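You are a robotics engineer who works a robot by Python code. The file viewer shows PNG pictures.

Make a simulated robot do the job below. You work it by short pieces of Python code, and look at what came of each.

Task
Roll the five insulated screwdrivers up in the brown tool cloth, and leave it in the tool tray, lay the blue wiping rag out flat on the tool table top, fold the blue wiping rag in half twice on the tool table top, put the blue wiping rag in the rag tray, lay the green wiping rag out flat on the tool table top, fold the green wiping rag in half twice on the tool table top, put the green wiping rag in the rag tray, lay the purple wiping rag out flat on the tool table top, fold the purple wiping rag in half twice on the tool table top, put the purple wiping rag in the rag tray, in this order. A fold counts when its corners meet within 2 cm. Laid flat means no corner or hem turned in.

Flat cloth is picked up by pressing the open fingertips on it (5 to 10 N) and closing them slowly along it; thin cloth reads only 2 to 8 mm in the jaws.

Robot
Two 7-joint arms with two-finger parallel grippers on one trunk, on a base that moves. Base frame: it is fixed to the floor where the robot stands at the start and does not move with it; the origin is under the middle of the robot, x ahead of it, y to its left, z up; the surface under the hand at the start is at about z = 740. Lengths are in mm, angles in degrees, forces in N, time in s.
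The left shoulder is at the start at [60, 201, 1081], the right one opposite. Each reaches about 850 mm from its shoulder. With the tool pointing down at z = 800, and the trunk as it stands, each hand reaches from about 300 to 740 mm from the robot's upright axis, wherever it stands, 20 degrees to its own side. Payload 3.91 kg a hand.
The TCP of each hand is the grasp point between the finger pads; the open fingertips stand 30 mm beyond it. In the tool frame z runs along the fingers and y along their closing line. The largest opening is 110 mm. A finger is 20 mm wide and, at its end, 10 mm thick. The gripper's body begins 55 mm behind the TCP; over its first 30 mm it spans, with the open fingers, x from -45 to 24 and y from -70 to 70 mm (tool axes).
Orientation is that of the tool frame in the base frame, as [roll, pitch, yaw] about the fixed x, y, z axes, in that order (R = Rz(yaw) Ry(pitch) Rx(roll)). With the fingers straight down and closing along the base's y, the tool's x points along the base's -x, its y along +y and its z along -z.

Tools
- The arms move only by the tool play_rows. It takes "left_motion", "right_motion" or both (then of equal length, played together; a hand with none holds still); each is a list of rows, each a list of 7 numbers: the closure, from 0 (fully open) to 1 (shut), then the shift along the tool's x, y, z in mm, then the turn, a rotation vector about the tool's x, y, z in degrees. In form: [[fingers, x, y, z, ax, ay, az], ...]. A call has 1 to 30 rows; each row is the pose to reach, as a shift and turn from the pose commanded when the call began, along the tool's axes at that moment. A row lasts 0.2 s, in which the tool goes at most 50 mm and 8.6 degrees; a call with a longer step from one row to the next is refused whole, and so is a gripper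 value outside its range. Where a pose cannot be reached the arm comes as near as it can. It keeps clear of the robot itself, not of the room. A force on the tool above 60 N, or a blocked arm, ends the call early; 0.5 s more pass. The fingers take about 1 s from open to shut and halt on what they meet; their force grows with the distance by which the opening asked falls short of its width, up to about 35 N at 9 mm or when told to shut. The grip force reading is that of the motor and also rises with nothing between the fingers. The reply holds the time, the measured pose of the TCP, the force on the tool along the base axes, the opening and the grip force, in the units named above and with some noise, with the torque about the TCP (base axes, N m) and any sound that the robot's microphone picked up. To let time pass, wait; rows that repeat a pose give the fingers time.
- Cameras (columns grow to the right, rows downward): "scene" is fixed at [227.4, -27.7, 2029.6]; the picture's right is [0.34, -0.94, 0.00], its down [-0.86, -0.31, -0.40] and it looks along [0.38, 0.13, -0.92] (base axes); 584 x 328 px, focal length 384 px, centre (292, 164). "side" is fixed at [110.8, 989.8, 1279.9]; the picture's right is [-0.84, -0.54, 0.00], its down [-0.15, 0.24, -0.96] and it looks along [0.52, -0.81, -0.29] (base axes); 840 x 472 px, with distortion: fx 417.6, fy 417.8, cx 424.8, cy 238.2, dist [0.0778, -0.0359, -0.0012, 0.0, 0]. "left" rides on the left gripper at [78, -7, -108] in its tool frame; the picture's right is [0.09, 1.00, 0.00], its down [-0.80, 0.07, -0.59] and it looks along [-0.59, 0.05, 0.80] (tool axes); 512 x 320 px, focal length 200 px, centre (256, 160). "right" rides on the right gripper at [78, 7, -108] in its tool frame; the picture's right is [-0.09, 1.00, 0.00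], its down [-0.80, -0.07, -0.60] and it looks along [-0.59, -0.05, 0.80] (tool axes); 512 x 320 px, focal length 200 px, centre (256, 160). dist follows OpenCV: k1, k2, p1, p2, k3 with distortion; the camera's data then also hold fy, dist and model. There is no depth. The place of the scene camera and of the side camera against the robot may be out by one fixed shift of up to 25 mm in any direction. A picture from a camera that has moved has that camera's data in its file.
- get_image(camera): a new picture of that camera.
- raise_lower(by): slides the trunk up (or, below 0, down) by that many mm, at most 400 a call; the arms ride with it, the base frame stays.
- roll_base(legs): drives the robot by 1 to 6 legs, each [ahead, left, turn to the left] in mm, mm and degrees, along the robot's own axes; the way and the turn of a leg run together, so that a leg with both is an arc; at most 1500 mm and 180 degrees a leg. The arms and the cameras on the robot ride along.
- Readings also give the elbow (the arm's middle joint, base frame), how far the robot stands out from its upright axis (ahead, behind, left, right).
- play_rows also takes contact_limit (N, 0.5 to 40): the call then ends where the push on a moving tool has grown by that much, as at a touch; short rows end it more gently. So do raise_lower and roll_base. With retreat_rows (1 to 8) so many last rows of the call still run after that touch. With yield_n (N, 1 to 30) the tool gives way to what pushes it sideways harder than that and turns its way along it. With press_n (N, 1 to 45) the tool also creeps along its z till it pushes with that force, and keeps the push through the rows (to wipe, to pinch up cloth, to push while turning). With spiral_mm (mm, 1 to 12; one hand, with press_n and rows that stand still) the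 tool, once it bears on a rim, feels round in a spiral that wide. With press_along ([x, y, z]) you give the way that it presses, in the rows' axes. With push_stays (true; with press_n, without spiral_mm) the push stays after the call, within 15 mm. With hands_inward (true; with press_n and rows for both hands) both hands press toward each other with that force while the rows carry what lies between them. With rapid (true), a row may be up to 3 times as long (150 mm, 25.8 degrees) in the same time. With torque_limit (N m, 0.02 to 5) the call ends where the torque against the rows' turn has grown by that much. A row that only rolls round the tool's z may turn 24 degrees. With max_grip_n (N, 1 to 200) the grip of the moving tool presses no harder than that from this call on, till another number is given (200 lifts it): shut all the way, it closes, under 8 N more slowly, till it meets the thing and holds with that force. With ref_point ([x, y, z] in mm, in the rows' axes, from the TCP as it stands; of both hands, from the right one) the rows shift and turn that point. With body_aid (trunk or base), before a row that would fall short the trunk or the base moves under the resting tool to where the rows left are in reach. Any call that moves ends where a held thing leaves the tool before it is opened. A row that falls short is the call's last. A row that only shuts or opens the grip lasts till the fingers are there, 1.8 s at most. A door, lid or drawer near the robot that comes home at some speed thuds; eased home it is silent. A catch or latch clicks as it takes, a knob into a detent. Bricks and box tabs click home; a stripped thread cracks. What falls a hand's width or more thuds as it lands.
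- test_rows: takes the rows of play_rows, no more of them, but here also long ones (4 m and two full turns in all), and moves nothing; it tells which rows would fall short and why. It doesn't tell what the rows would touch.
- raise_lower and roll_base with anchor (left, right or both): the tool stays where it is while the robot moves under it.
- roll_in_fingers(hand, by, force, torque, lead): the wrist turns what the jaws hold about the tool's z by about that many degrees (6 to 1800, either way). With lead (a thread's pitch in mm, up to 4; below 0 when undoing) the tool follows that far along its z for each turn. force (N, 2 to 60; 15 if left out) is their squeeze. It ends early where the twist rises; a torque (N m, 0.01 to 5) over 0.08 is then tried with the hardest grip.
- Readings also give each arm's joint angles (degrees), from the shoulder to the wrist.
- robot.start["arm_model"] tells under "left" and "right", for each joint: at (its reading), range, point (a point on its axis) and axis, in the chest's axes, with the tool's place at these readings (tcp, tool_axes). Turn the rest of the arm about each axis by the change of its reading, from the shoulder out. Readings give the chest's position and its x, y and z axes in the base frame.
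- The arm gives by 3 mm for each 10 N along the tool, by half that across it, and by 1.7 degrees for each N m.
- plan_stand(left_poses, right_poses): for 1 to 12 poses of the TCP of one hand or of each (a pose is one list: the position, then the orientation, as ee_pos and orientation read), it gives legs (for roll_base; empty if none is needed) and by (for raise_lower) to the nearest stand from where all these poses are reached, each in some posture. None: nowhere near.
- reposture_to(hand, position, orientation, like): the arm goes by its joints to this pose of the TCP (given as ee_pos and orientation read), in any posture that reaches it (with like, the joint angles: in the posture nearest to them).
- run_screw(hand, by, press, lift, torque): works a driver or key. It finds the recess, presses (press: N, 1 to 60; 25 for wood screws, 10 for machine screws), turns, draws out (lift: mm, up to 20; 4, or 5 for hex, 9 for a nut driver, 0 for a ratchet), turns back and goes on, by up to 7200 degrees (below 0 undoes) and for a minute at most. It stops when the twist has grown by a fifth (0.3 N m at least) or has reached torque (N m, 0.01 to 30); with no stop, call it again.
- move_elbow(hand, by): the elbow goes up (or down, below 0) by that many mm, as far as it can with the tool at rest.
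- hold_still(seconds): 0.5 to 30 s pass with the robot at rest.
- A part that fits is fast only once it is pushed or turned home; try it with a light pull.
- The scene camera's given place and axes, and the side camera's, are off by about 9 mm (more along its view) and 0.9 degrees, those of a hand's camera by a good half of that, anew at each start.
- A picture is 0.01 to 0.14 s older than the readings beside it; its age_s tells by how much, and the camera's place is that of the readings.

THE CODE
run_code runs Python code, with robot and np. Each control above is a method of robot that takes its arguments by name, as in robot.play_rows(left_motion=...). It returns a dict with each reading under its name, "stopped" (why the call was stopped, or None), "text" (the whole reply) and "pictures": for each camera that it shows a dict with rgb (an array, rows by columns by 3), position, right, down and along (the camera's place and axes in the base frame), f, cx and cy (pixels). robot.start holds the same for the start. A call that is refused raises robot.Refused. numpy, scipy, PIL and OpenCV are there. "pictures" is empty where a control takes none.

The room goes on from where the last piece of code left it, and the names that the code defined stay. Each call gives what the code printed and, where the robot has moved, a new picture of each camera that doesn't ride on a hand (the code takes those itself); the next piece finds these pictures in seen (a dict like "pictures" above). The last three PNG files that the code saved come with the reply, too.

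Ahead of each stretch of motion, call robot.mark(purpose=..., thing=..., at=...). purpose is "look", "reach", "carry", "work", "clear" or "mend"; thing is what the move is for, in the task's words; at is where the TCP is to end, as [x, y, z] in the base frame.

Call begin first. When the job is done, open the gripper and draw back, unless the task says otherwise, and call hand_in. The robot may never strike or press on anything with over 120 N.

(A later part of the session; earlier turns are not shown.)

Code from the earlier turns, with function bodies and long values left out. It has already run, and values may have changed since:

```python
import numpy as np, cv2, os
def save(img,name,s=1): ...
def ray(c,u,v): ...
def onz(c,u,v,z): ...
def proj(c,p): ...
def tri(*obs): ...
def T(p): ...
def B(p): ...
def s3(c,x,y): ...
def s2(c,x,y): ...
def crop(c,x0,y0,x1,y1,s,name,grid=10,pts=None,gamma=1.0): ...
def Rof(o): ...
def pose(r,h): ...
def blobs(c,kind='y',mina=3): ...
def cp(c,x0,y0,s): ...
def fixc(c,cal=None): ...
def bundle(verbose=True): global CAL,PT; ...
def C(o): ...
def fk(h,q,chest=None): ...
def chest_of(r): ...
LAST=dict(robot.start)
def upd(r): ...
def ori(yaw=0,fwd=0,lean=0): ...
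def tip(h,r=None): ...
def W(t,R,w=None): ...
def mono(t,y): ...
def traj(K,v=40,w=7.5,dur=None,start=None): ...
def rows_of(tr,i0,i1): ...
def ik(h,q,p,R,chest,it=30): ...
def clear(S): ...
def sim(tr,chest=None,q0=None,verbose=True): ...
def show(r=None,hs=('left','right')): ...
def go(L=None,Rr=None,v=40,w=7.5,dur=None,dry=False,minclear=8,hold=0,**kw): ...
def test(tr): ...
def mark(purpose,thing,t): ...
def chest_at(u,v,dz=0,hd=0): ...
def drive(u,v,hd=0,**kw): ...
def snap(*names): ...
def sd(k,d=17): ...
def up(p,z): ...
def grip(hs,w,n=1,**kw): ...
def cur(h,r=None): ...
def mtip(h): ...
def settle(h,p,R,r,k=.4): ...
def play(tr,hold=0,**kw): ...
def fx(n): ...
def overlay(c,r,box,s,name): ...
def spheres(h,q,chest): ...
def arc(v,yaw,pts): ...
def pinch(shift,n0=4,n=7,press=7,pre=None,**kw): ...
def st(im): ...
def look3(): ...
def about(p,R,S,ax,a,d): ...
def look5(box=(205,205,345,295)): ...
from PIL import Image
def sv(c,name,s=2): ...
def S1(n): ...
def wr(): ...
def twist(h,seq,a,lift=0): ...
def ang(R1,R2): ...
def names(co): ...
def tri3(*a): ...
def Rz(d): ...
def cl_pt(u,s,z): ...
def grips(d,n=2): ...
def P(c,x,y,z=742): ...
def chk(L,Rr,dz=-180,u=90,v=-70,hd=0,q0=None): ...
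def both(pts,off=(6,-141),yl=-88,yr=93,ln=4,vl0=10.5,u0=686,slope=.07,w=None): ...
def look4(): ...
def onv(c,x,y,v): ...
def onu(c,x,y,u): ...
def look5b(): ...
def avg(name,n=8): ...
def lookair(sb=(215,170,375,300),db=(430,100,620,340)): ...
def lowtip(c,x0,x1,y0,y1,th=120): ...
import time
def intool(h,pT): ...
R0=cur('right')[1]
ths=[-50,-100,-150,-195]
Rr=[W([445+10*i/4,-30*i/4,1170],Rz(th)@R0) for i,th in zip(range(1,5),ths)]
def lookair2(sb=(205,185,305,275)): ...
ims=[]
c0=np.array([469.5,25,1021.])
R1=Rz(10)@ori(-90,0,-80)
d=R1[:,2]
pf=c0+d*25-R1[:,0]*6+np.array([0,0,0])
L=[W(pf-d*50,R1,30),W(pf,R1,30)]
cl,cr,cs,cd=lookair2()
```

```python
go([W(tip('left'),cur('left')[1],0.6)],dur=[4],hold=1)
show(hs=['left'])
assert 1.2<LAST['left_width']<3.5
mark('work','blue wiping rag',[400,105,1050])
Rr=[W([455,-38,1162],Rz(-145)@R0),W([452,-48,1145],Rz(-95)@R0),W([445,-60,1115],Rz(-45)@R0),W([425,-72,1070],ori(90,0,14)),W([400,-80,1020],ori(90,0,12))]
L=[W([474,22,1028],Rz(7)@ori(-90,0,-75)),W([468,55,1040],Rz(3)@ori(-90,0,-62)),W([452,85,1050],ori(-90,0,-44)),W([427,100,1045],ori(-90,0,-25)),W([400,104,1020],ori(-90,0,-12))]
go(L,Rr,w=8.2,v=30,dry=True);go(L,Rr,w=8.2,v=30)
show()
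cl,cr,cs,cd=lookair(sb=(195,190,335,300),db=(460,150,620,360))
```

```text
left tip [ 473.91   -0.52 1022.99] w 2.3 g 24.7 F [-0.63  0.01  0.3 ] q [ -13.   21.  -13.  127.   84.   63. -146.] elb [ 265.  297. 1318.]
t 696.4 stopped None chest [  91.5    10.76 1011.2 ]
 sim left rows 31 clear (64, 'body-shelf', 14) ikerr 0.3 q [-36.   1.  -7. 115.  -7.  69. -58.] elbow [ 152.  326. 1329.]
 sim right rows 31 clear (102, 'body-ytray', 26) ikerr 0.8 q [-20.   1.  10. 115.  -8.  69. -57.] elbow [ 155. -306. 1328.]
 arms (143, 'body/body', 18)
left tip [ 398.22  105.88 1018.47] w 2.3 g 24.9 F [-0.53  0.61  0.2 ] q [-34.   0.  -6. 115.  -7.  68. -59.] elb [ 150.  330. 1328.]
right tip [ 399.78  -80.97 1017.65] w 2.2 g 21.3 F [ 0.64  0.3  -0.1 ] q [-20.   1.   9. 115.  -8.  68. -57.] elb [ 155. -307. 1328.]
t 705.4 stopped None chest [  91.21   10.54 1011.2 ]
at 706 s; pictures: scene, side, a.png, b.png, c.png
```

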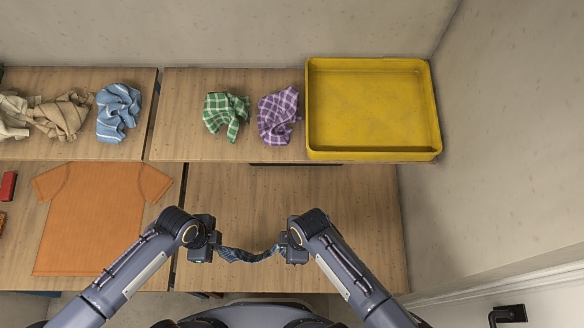

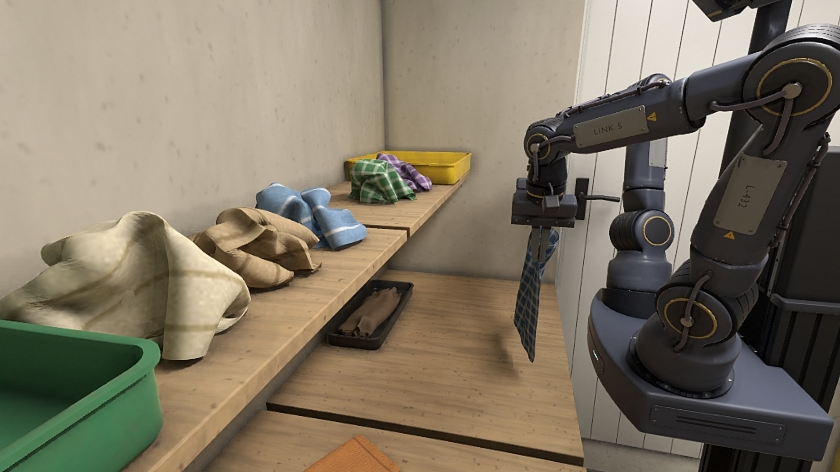

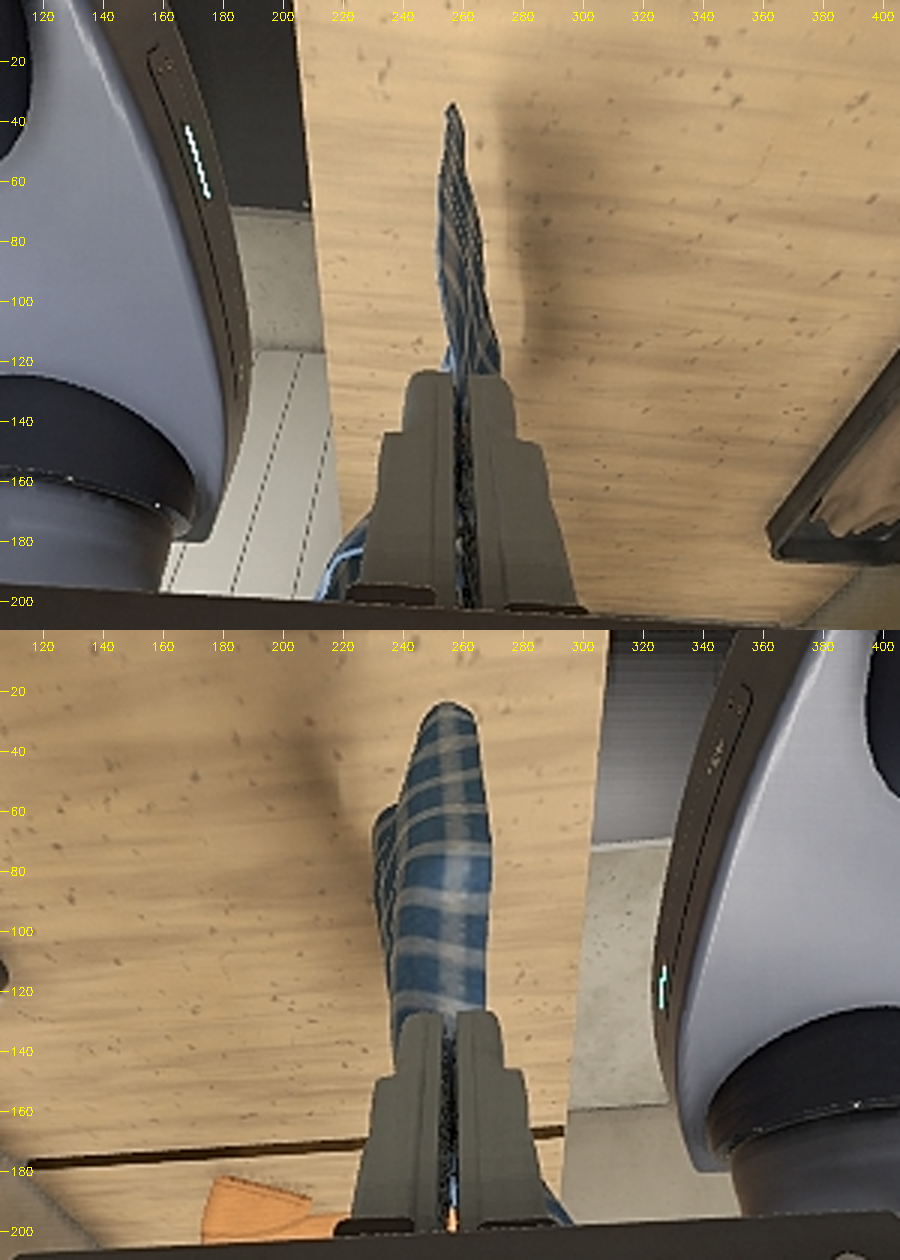

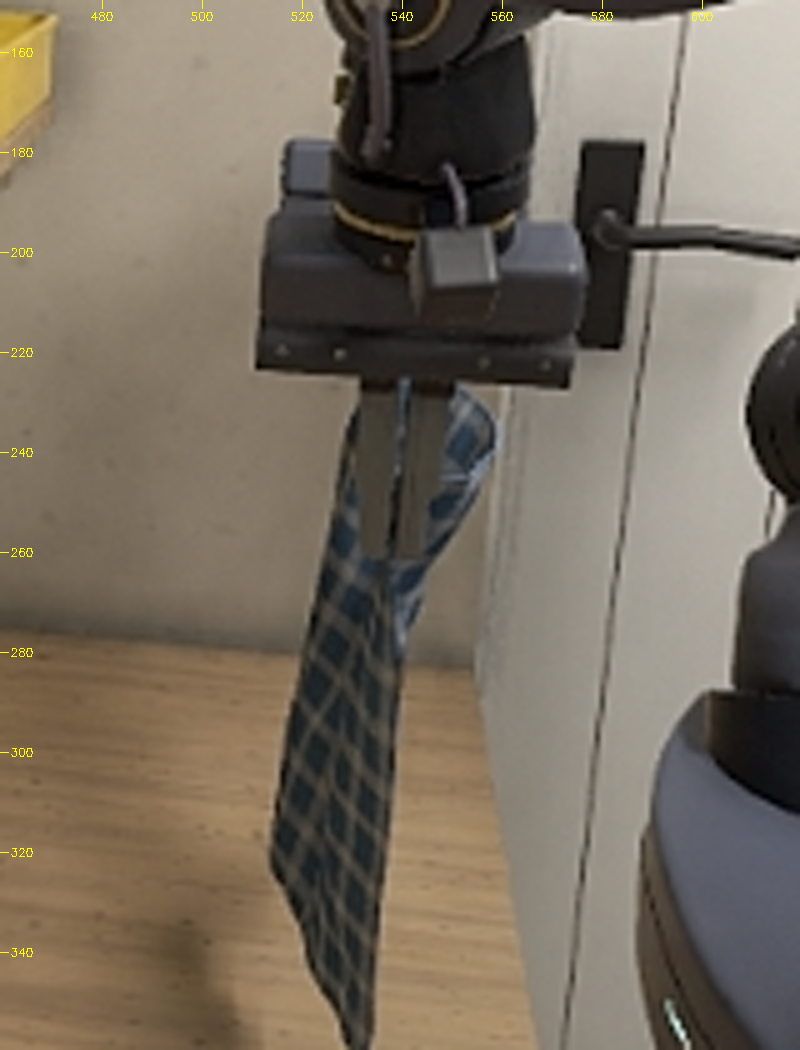

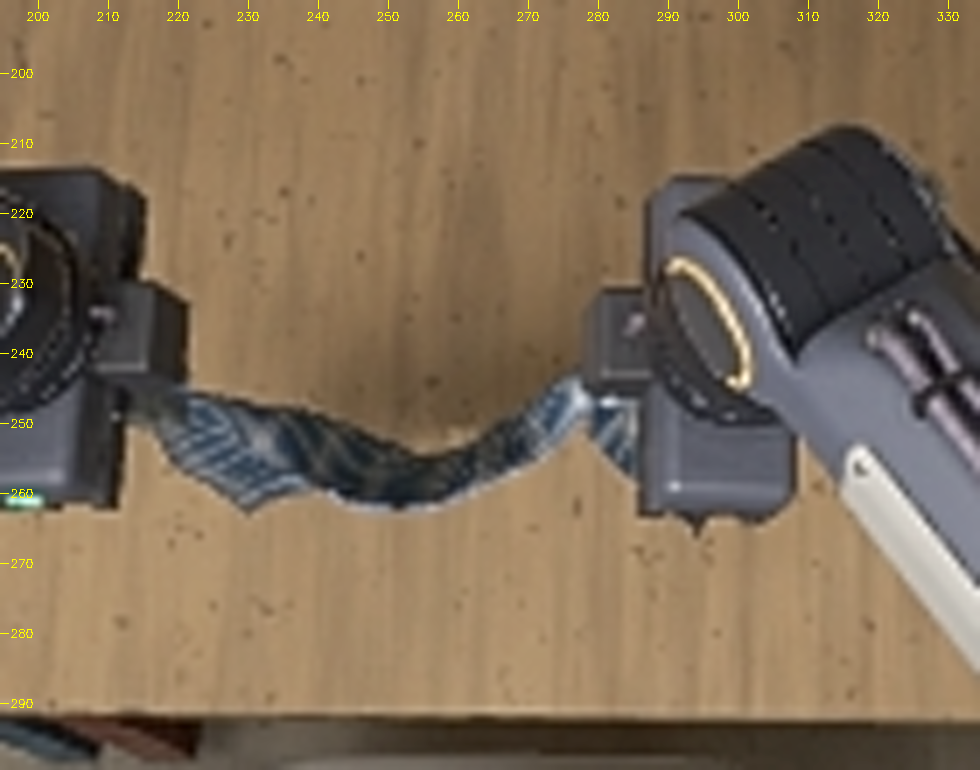

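```python
mark('work','blue wiping rag',[365,112,1005])
L=[W([365,111,975],ori(-90,0,-8))];Rr=[W([365,-89,975],ori(90,0,-6))]
go(L,Rr,v=14,dry=True);go(L,Rr,v=14)
show()
cl,cr,cs,cd=lookair(sb=(195,200,335,310),db=(470,190,630,400))
```

```text
sim left rows 5 clear (129, 'body-shelf', 0) ikerr 0.3 q [-36.  -1.  -4. 125. -12.  63. -53.] elbow [ 145.  330. 1327.]
 sim right rows 5 clear (128, 'body-shelf', 0) ikerr 0.2 q [-28.   7.  14. 122. -22.  72. -37.] elbow [ 186. -289. 1332.]
 arms (112, 'wrist/wrist', 5)
left tip [366.14 111.41 974.91] w 2.3 g 24.7 F [-1.02 -0.17 -0.1 ] q [-36.  -1.  -4. 125. -12.  62. -53.] elb [ 148.  328. 1324.]
right tip [363.33 -86.39 974.07] w 2.2 g 21.4 F [ 0.28 -0.1  -0.6 ] q [-28.   7.  14. 122. -22.  71. -37.] elb [ 188. -289. 1332.]
t 707.8 stopped None chest [  91.11   10.58 1011.2 ]
at 708 s; pictures: scene, side, a.png, b.png, c.png
```

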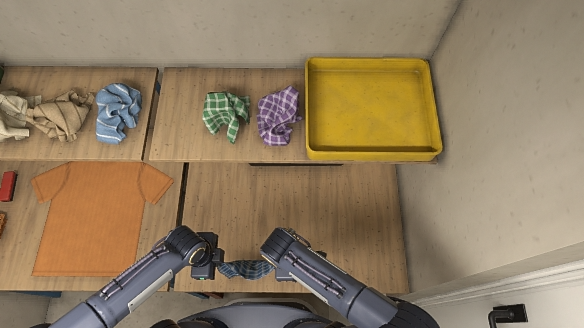

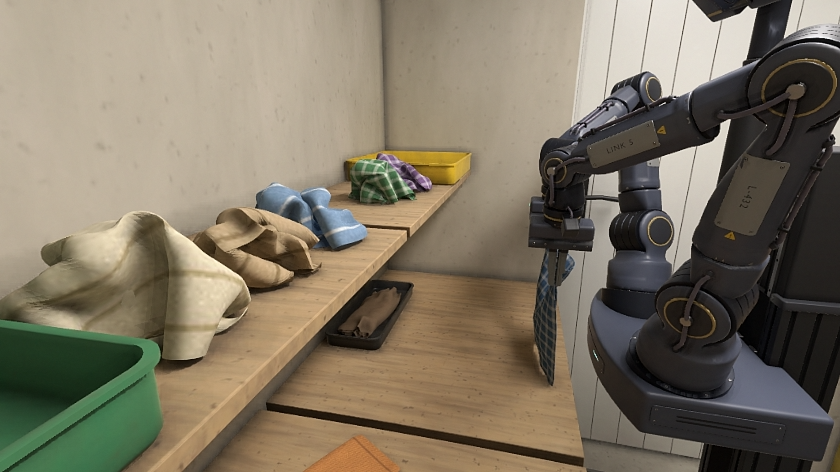

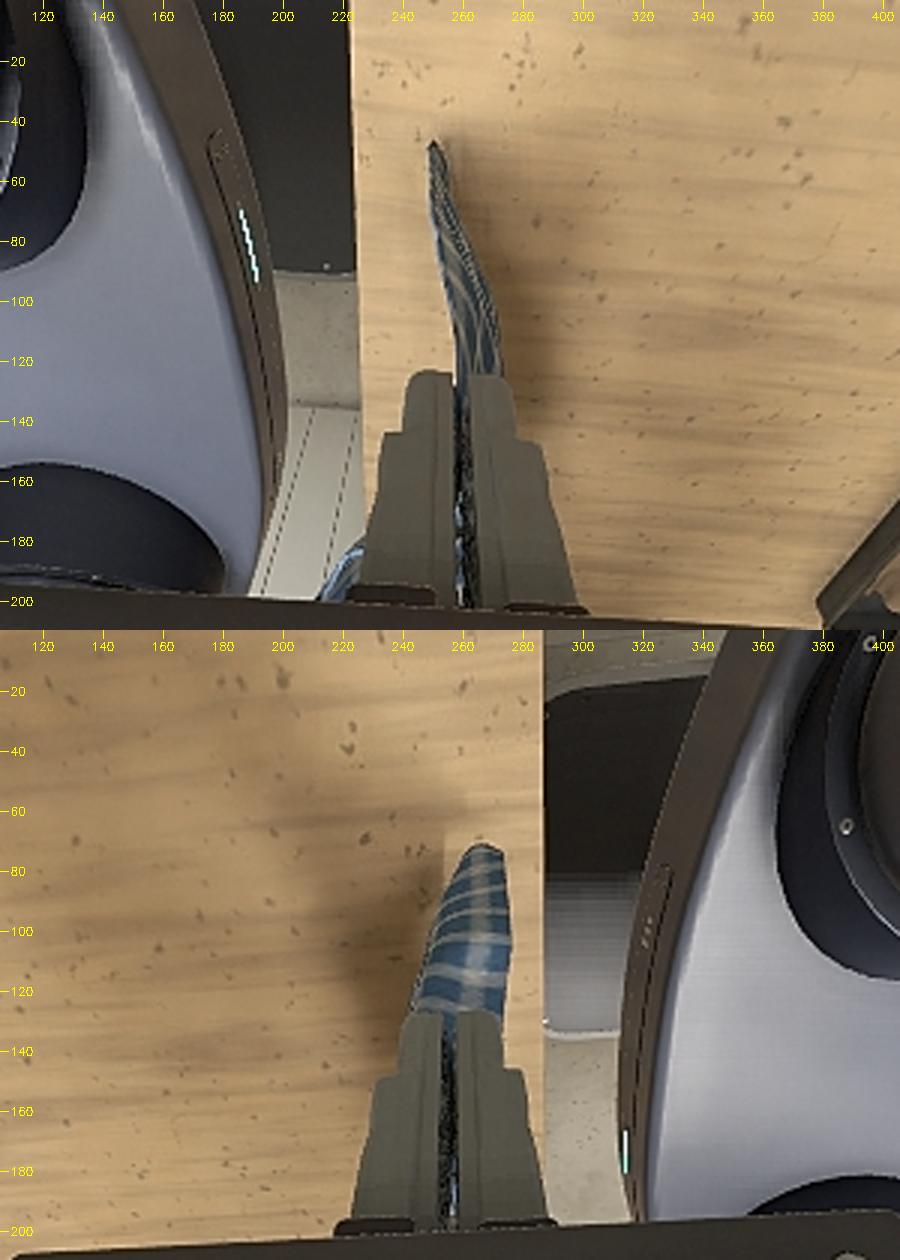

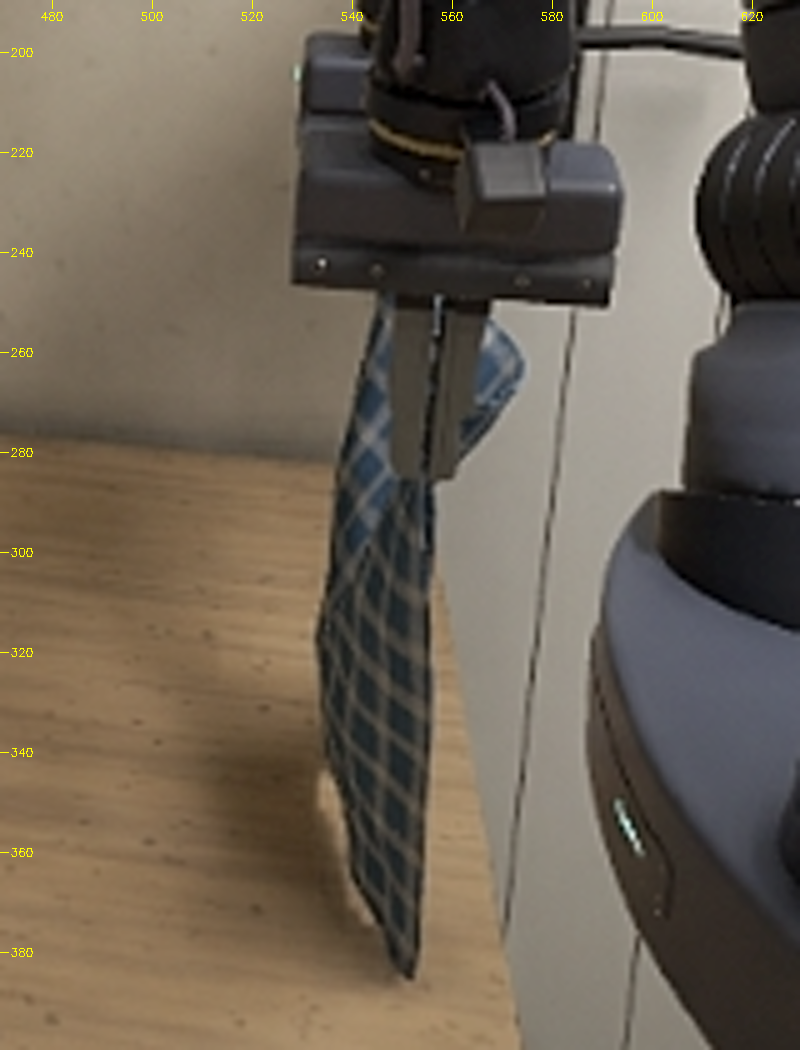

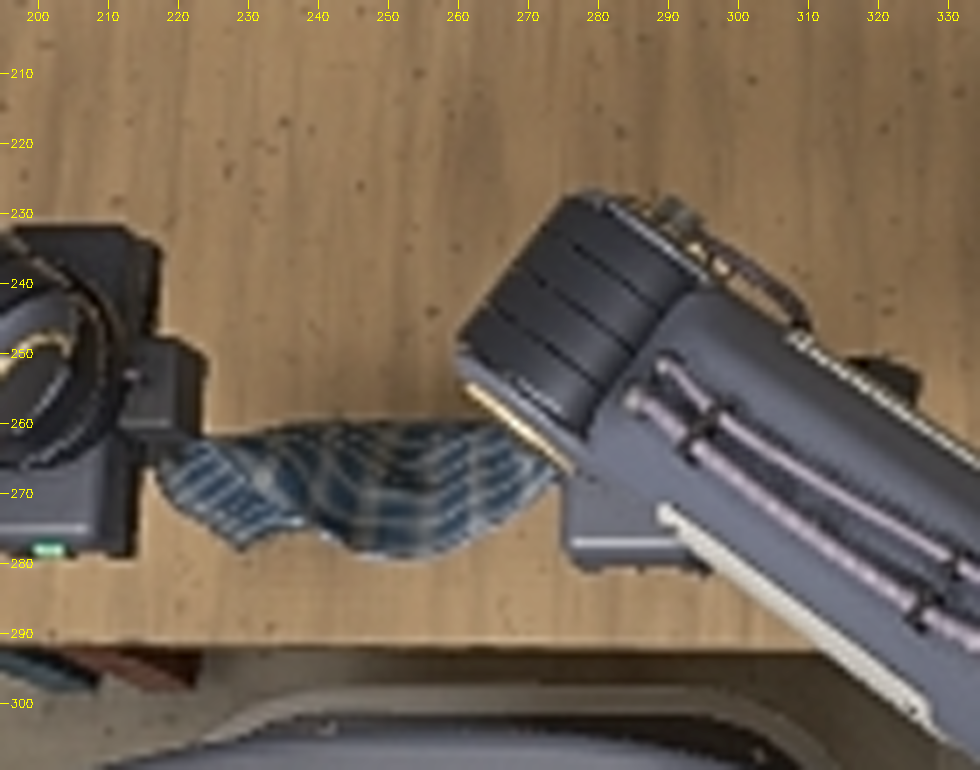

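```python
print(tri3((cl,250,47),(cd,551.5,385)),tri3((cr,265,70),(cd,556,322)))
pts=[(380,950,2),(448,890,12),(513,828,22),(563,780,26),(586,758,24),(596,748,22)]
mark('work','blue wiping rag',[585,115,776])
L=[W([u,112+min(i+1,3),z],ori(-90,f,-6)) for i,(u,z,f) in enumerate(pts)]
Rr=[W([u,-89-min(i+1,3),z],ori(90,f,-4)) for i,(u,z,f) in enumerate(pts)]
go(L,Rr,v=[22,30,30,26,16,10],dry=True);go(L,Rr,v=[22,30,30,26,16,10])
show()
def lookT(sb=(195,185,335,300),db=(420,285,600,410)):
    cl,cr,cs,cd=snap('left','right','scene','side')
    im=np.vstack([crop(cl,0,0,420,210,2.8,None,grid=20,gamma=.9),crop(cr,92,0,512,210,2.8,None,grid=20,gamma=.9)]);Image.fromarray(im).save('a.png')
    crop(cd,*db,7,'b.png',grid=10,gamma=.9);crop(cs,*sb,8,'c.png',grid=10,gamma=.9)
    return cl,cr,cs,cd
cl,cr,cs,cd=lookT()
```

```text
[352.77 108.02 743.  ] [ 341.17 -114.01  778.14]
 sim left rows 15 clear (62, 'body-table', 15) ikerr 0.3 q [-25.  51. -21. 111. -50.   2. -31.] elbow [ 387.  183. 1249.]
 sim right rows 15 clear (60, 'body-table', 15) ikerr 0.3 q [-23.  52. -11. 109. -79.  21.  -0.] elbow [ 396. -165. 1242.]
 arms (112, 'wrist/wrist', 0)
left tip [597.41 112.51 747.69] w 2.3 g 24.5 F [-0.37 -1.35  3.8 ] q [-26.  52. -21. 111. -43.   2. -38.] elb [ 387.  177. 1247.]
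right tip [595.29 -92.12 750.34] w 2.2 g 20.7 F [0.23 0.34 0.9 ] q [-22.  51.  -9. 109. -80.  22.   1.] elb [ 394. -170. 1247.]
t 711.8 stopped None chest [  91.75   10.56 1011.9 ]
at 712 s; pictures: scene, side, a.png, b.png, c.png
```

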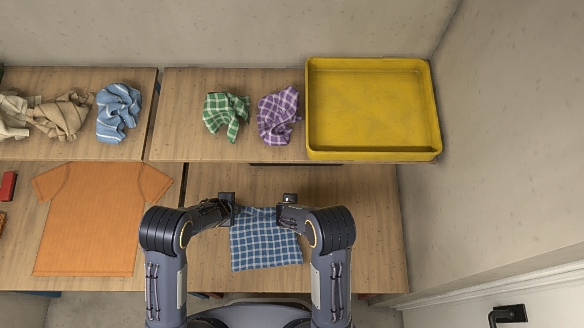

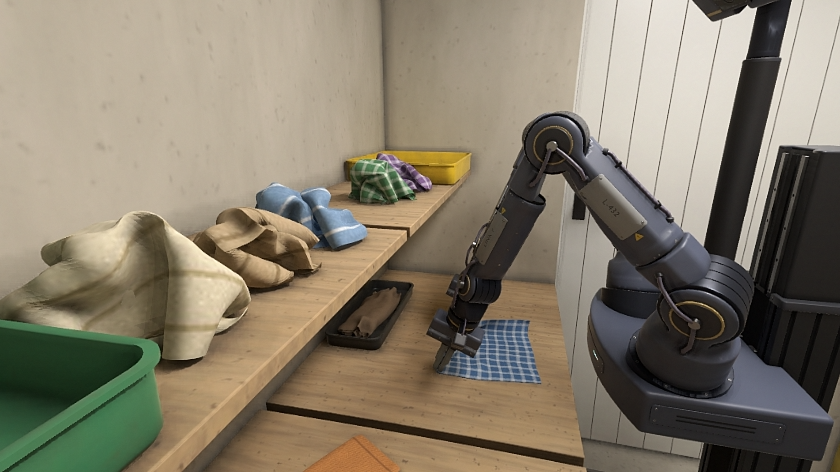

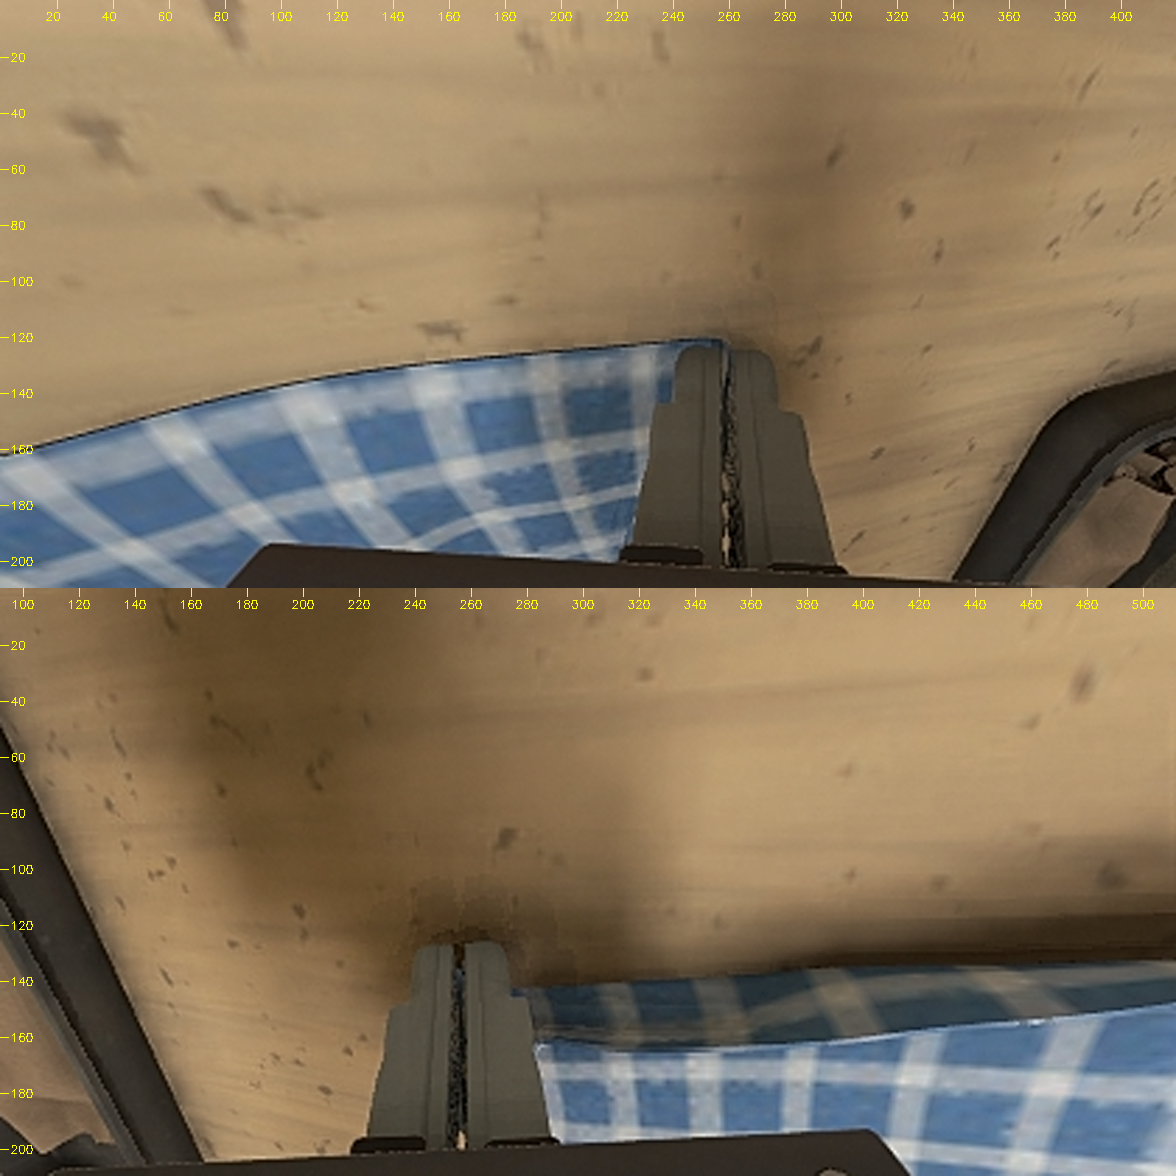

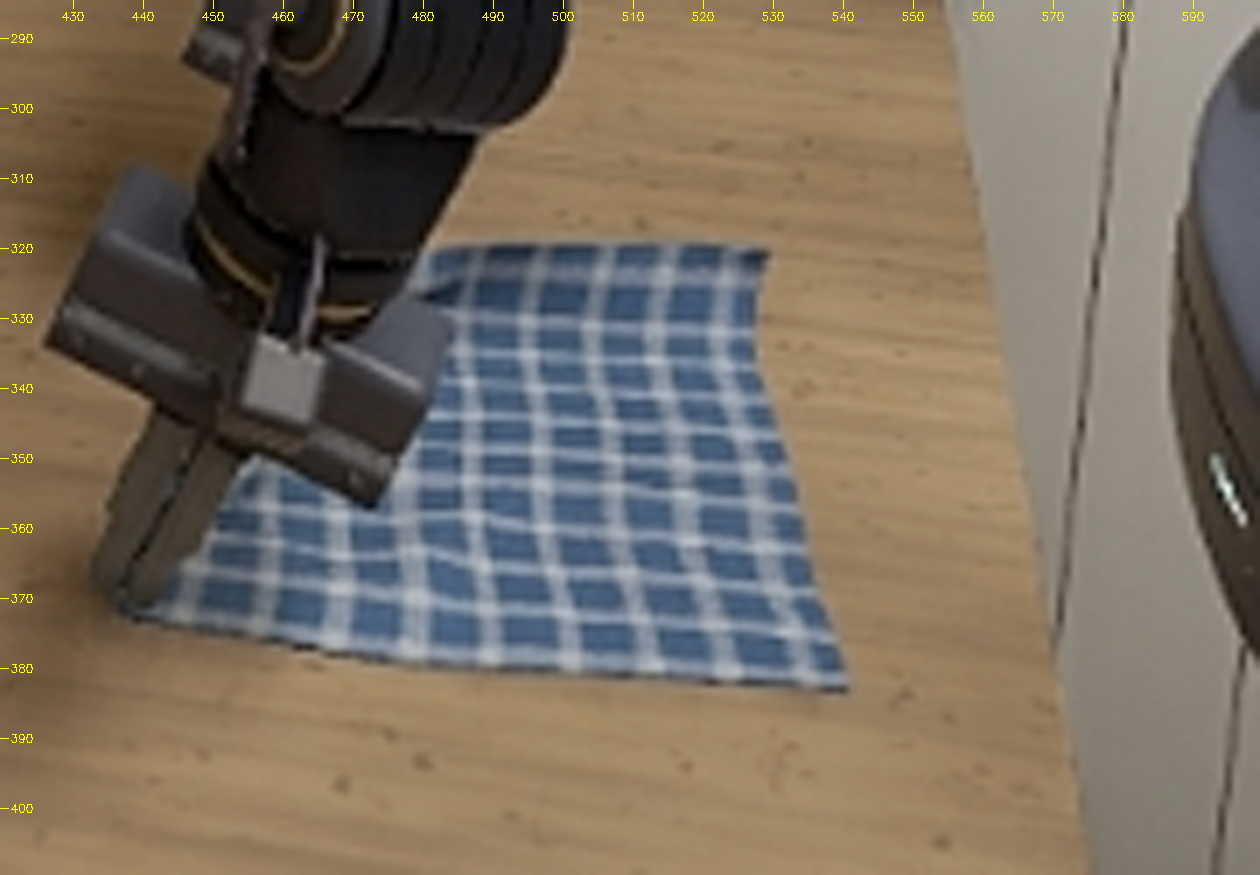

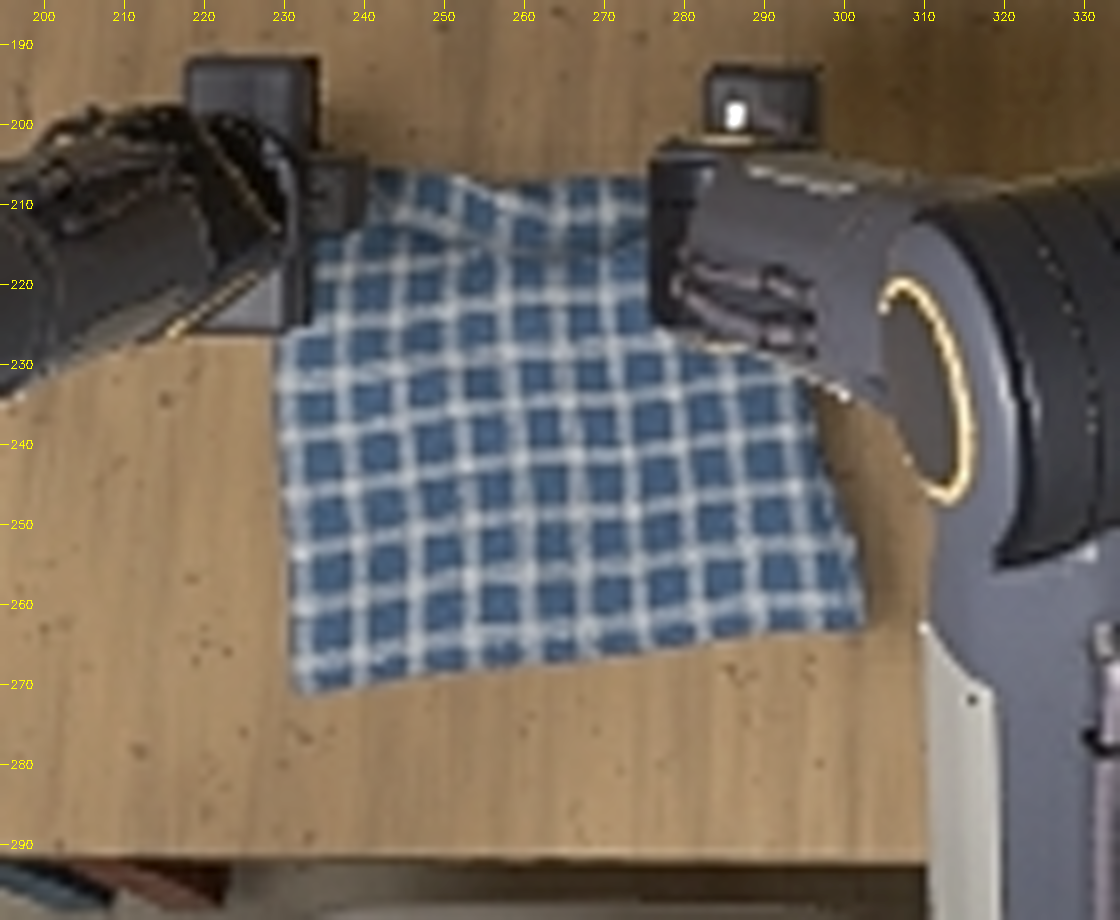

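```python
print([P(cs,*xy) for xy in [(232,271.5),(302.5,262.5),(229.3,230),(296,235)]])
mark('work','blue wiping rag',[592,-112,780])
go([W([599,114,750],ori(-90,20,-6))],[W([604,-113,752],ori(92,20,2))],v=9)
show()
cl,cr,cs,cd=lookT()
```

```text
[array([373. , 104.5, 742. ]), array([ 404.3, -127.3,  742. ]), array([511.1, 123.6, 742. ]), array([ 496.1, -105.2,  742. ])]
left tip [600.33 112.14 748.99] w 2.3 g 24.4 F [-0.57 -0.12  0.2 ] q [-22.  50. -16. 109. -44.   7. -39.] elb [ 391.  197. 1249.]
right tip [ 606.35 -112.13  753.22] w 2.2 g 21.3 F [-0.05 -0.73 -0.2 ] q [-10.  48.  -3. 108. -74.  18. -17.] elb [ 397. -228. 1242.]
t 713.7 stopped None chest [  91.82    9.58 1012.6 ]
at 714 s; pictures: scene, side, a.png, b.png, c.png
```

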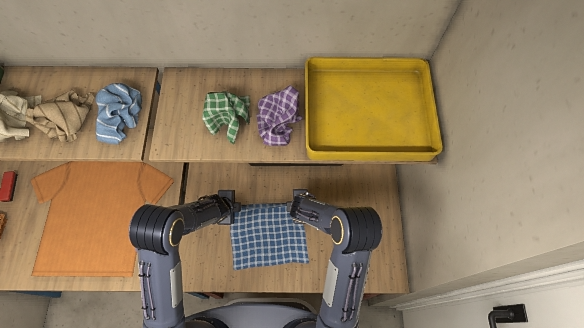

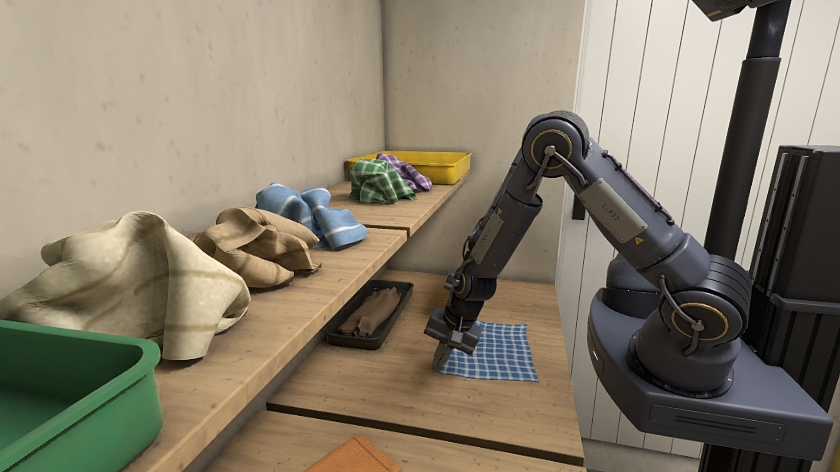

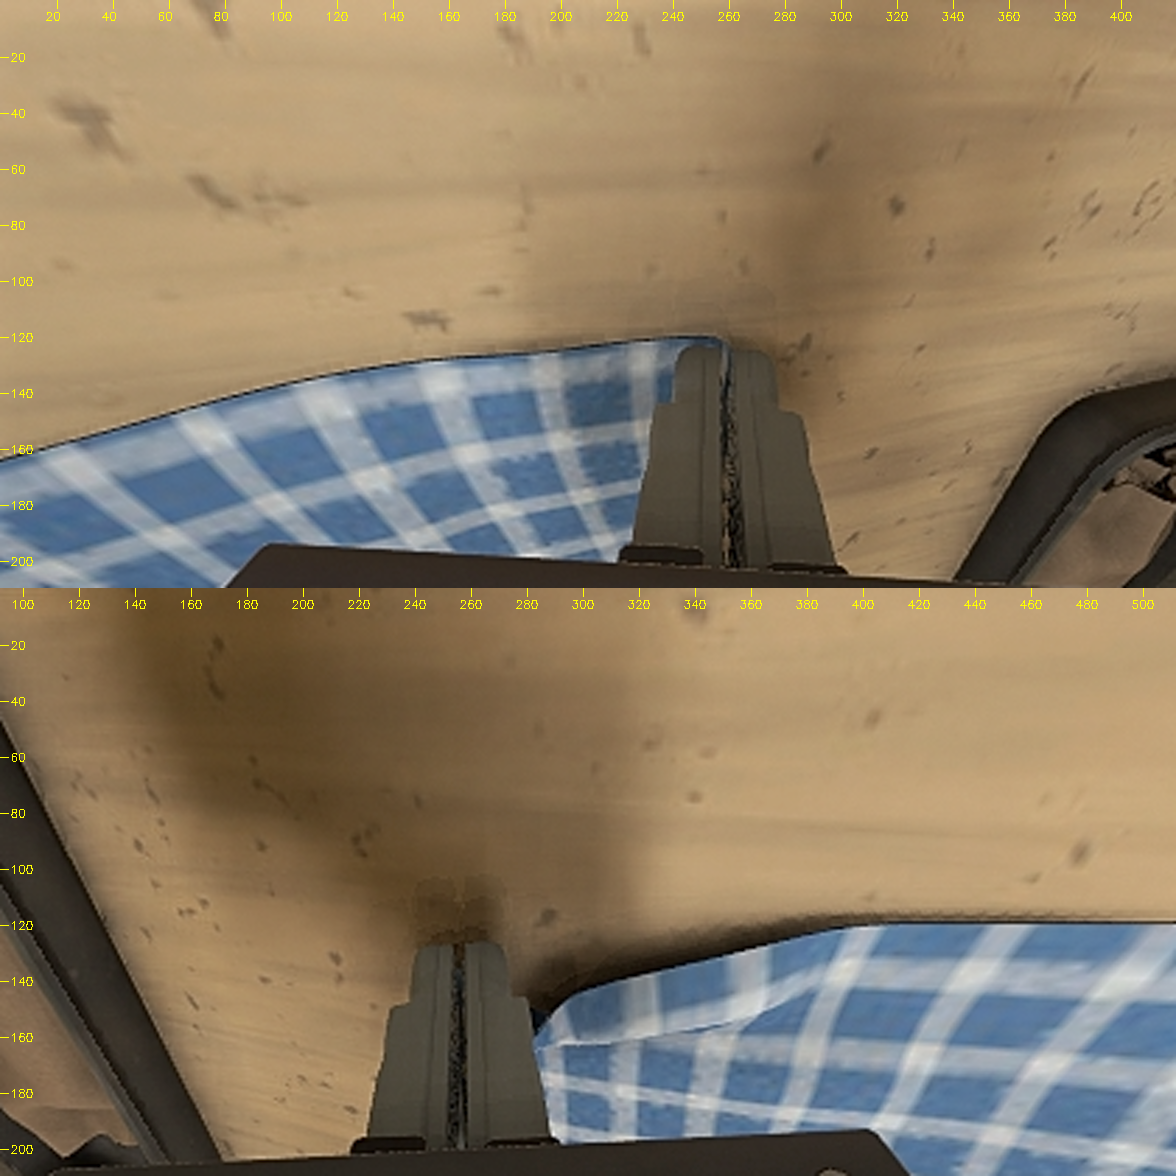

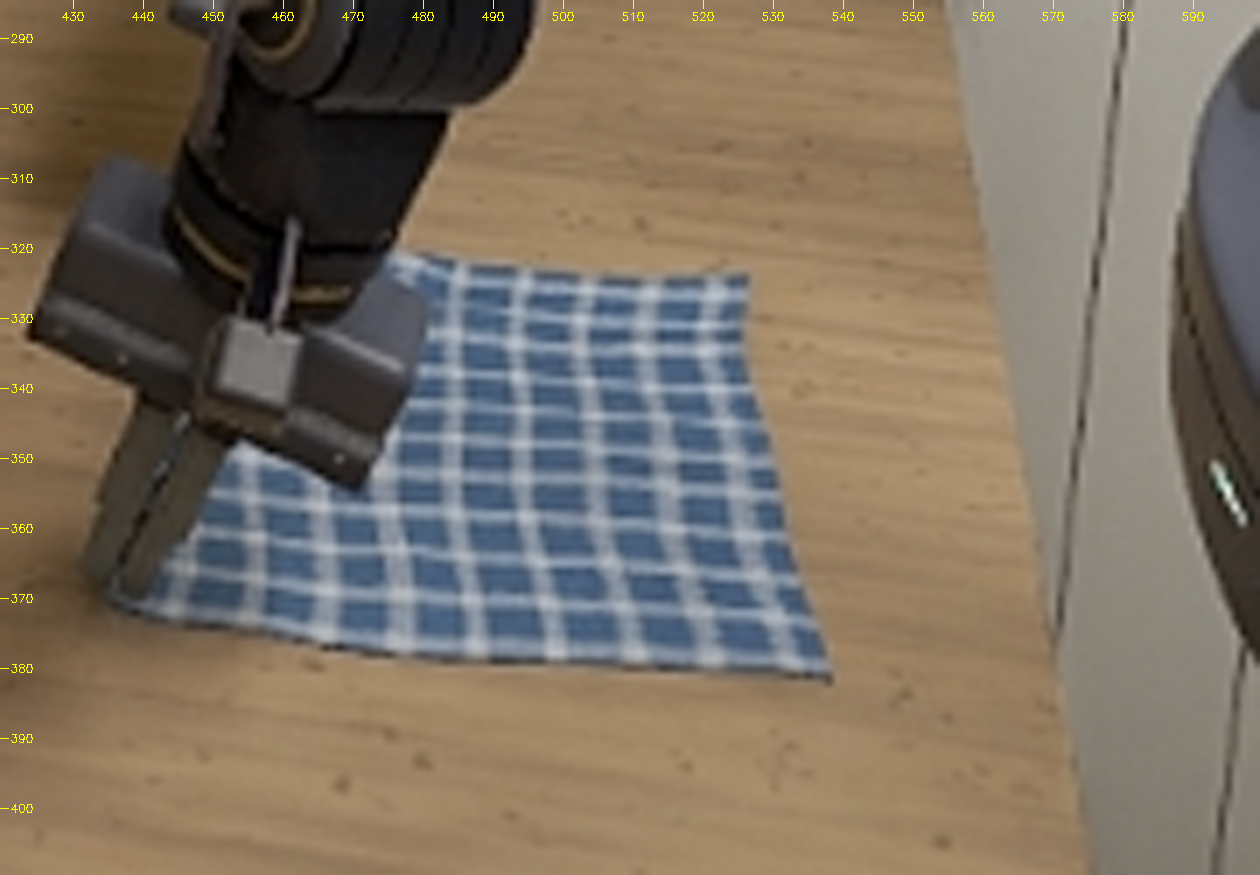

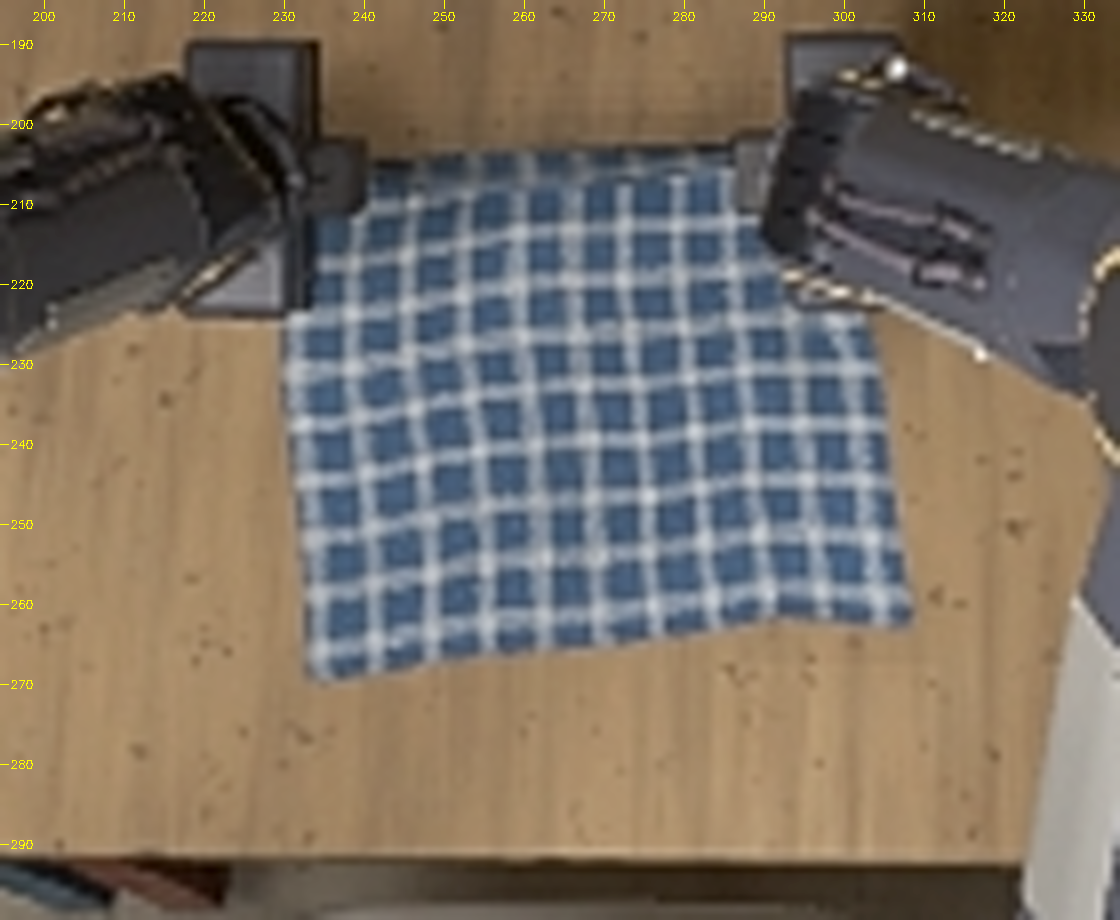

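```python
mark('clear','blue wiping rag',[630,130,815])
L=[W([611,116,749],ori(-90,18,-6),20),W([640,124,749],ori(-90,16,-5),22),W([635,135,785],ori(-90,12,-4),29)]
Rr=[W([617,-115,750],ori(92,18,2),20),W([648,-130,749],ori(92,16,2),22),W([640,-145,785],ori(92,12,4),29)]
go(L,Rr,v=[10,13,25],dur=[3,0,0],dry=True);go(L,Rr,v=[10,13,25],dur=[3,0,0])
show()
cl,cr,cs,cd=lookT()
```

```text
sim left rows 8 clear (28, 'fore-shelf', 8) ikerr 0.3 q [ -6.  48.   3.  95. -37.  33. -55.] elbow [ 398.  267. 1234.]
 sim right rows 8 clear (27, 'fore-shelf', 8) ikerr 0.1 q [  8.  47.  17.  95. -51.  38. -52.] elbow [ 398. -304. 1214.]
 arms (156, 'body/body', 0)
left tip [635.78 133.19 782.01] w 29.1 g 0.1 F [ 0.14  0.69 -0.1 ] q [ -6.  48.   2.  94. -37.  33. -55.] elb [ 400.  265. 1234.]
right tip [ 639.75 -147.64  784.24] w 28.9 g 0.0 F [-0.29 -0.22 -0.5 ] q [  9.  47.  17.  95. -51.  38. -52.] elb [ 398. -304. 1214.]
t 716.4 stopped None chest [  91.92    9.55 1012.6 ]
at 716 s; pictures: scene, side, a.png, b.png, c.png
```

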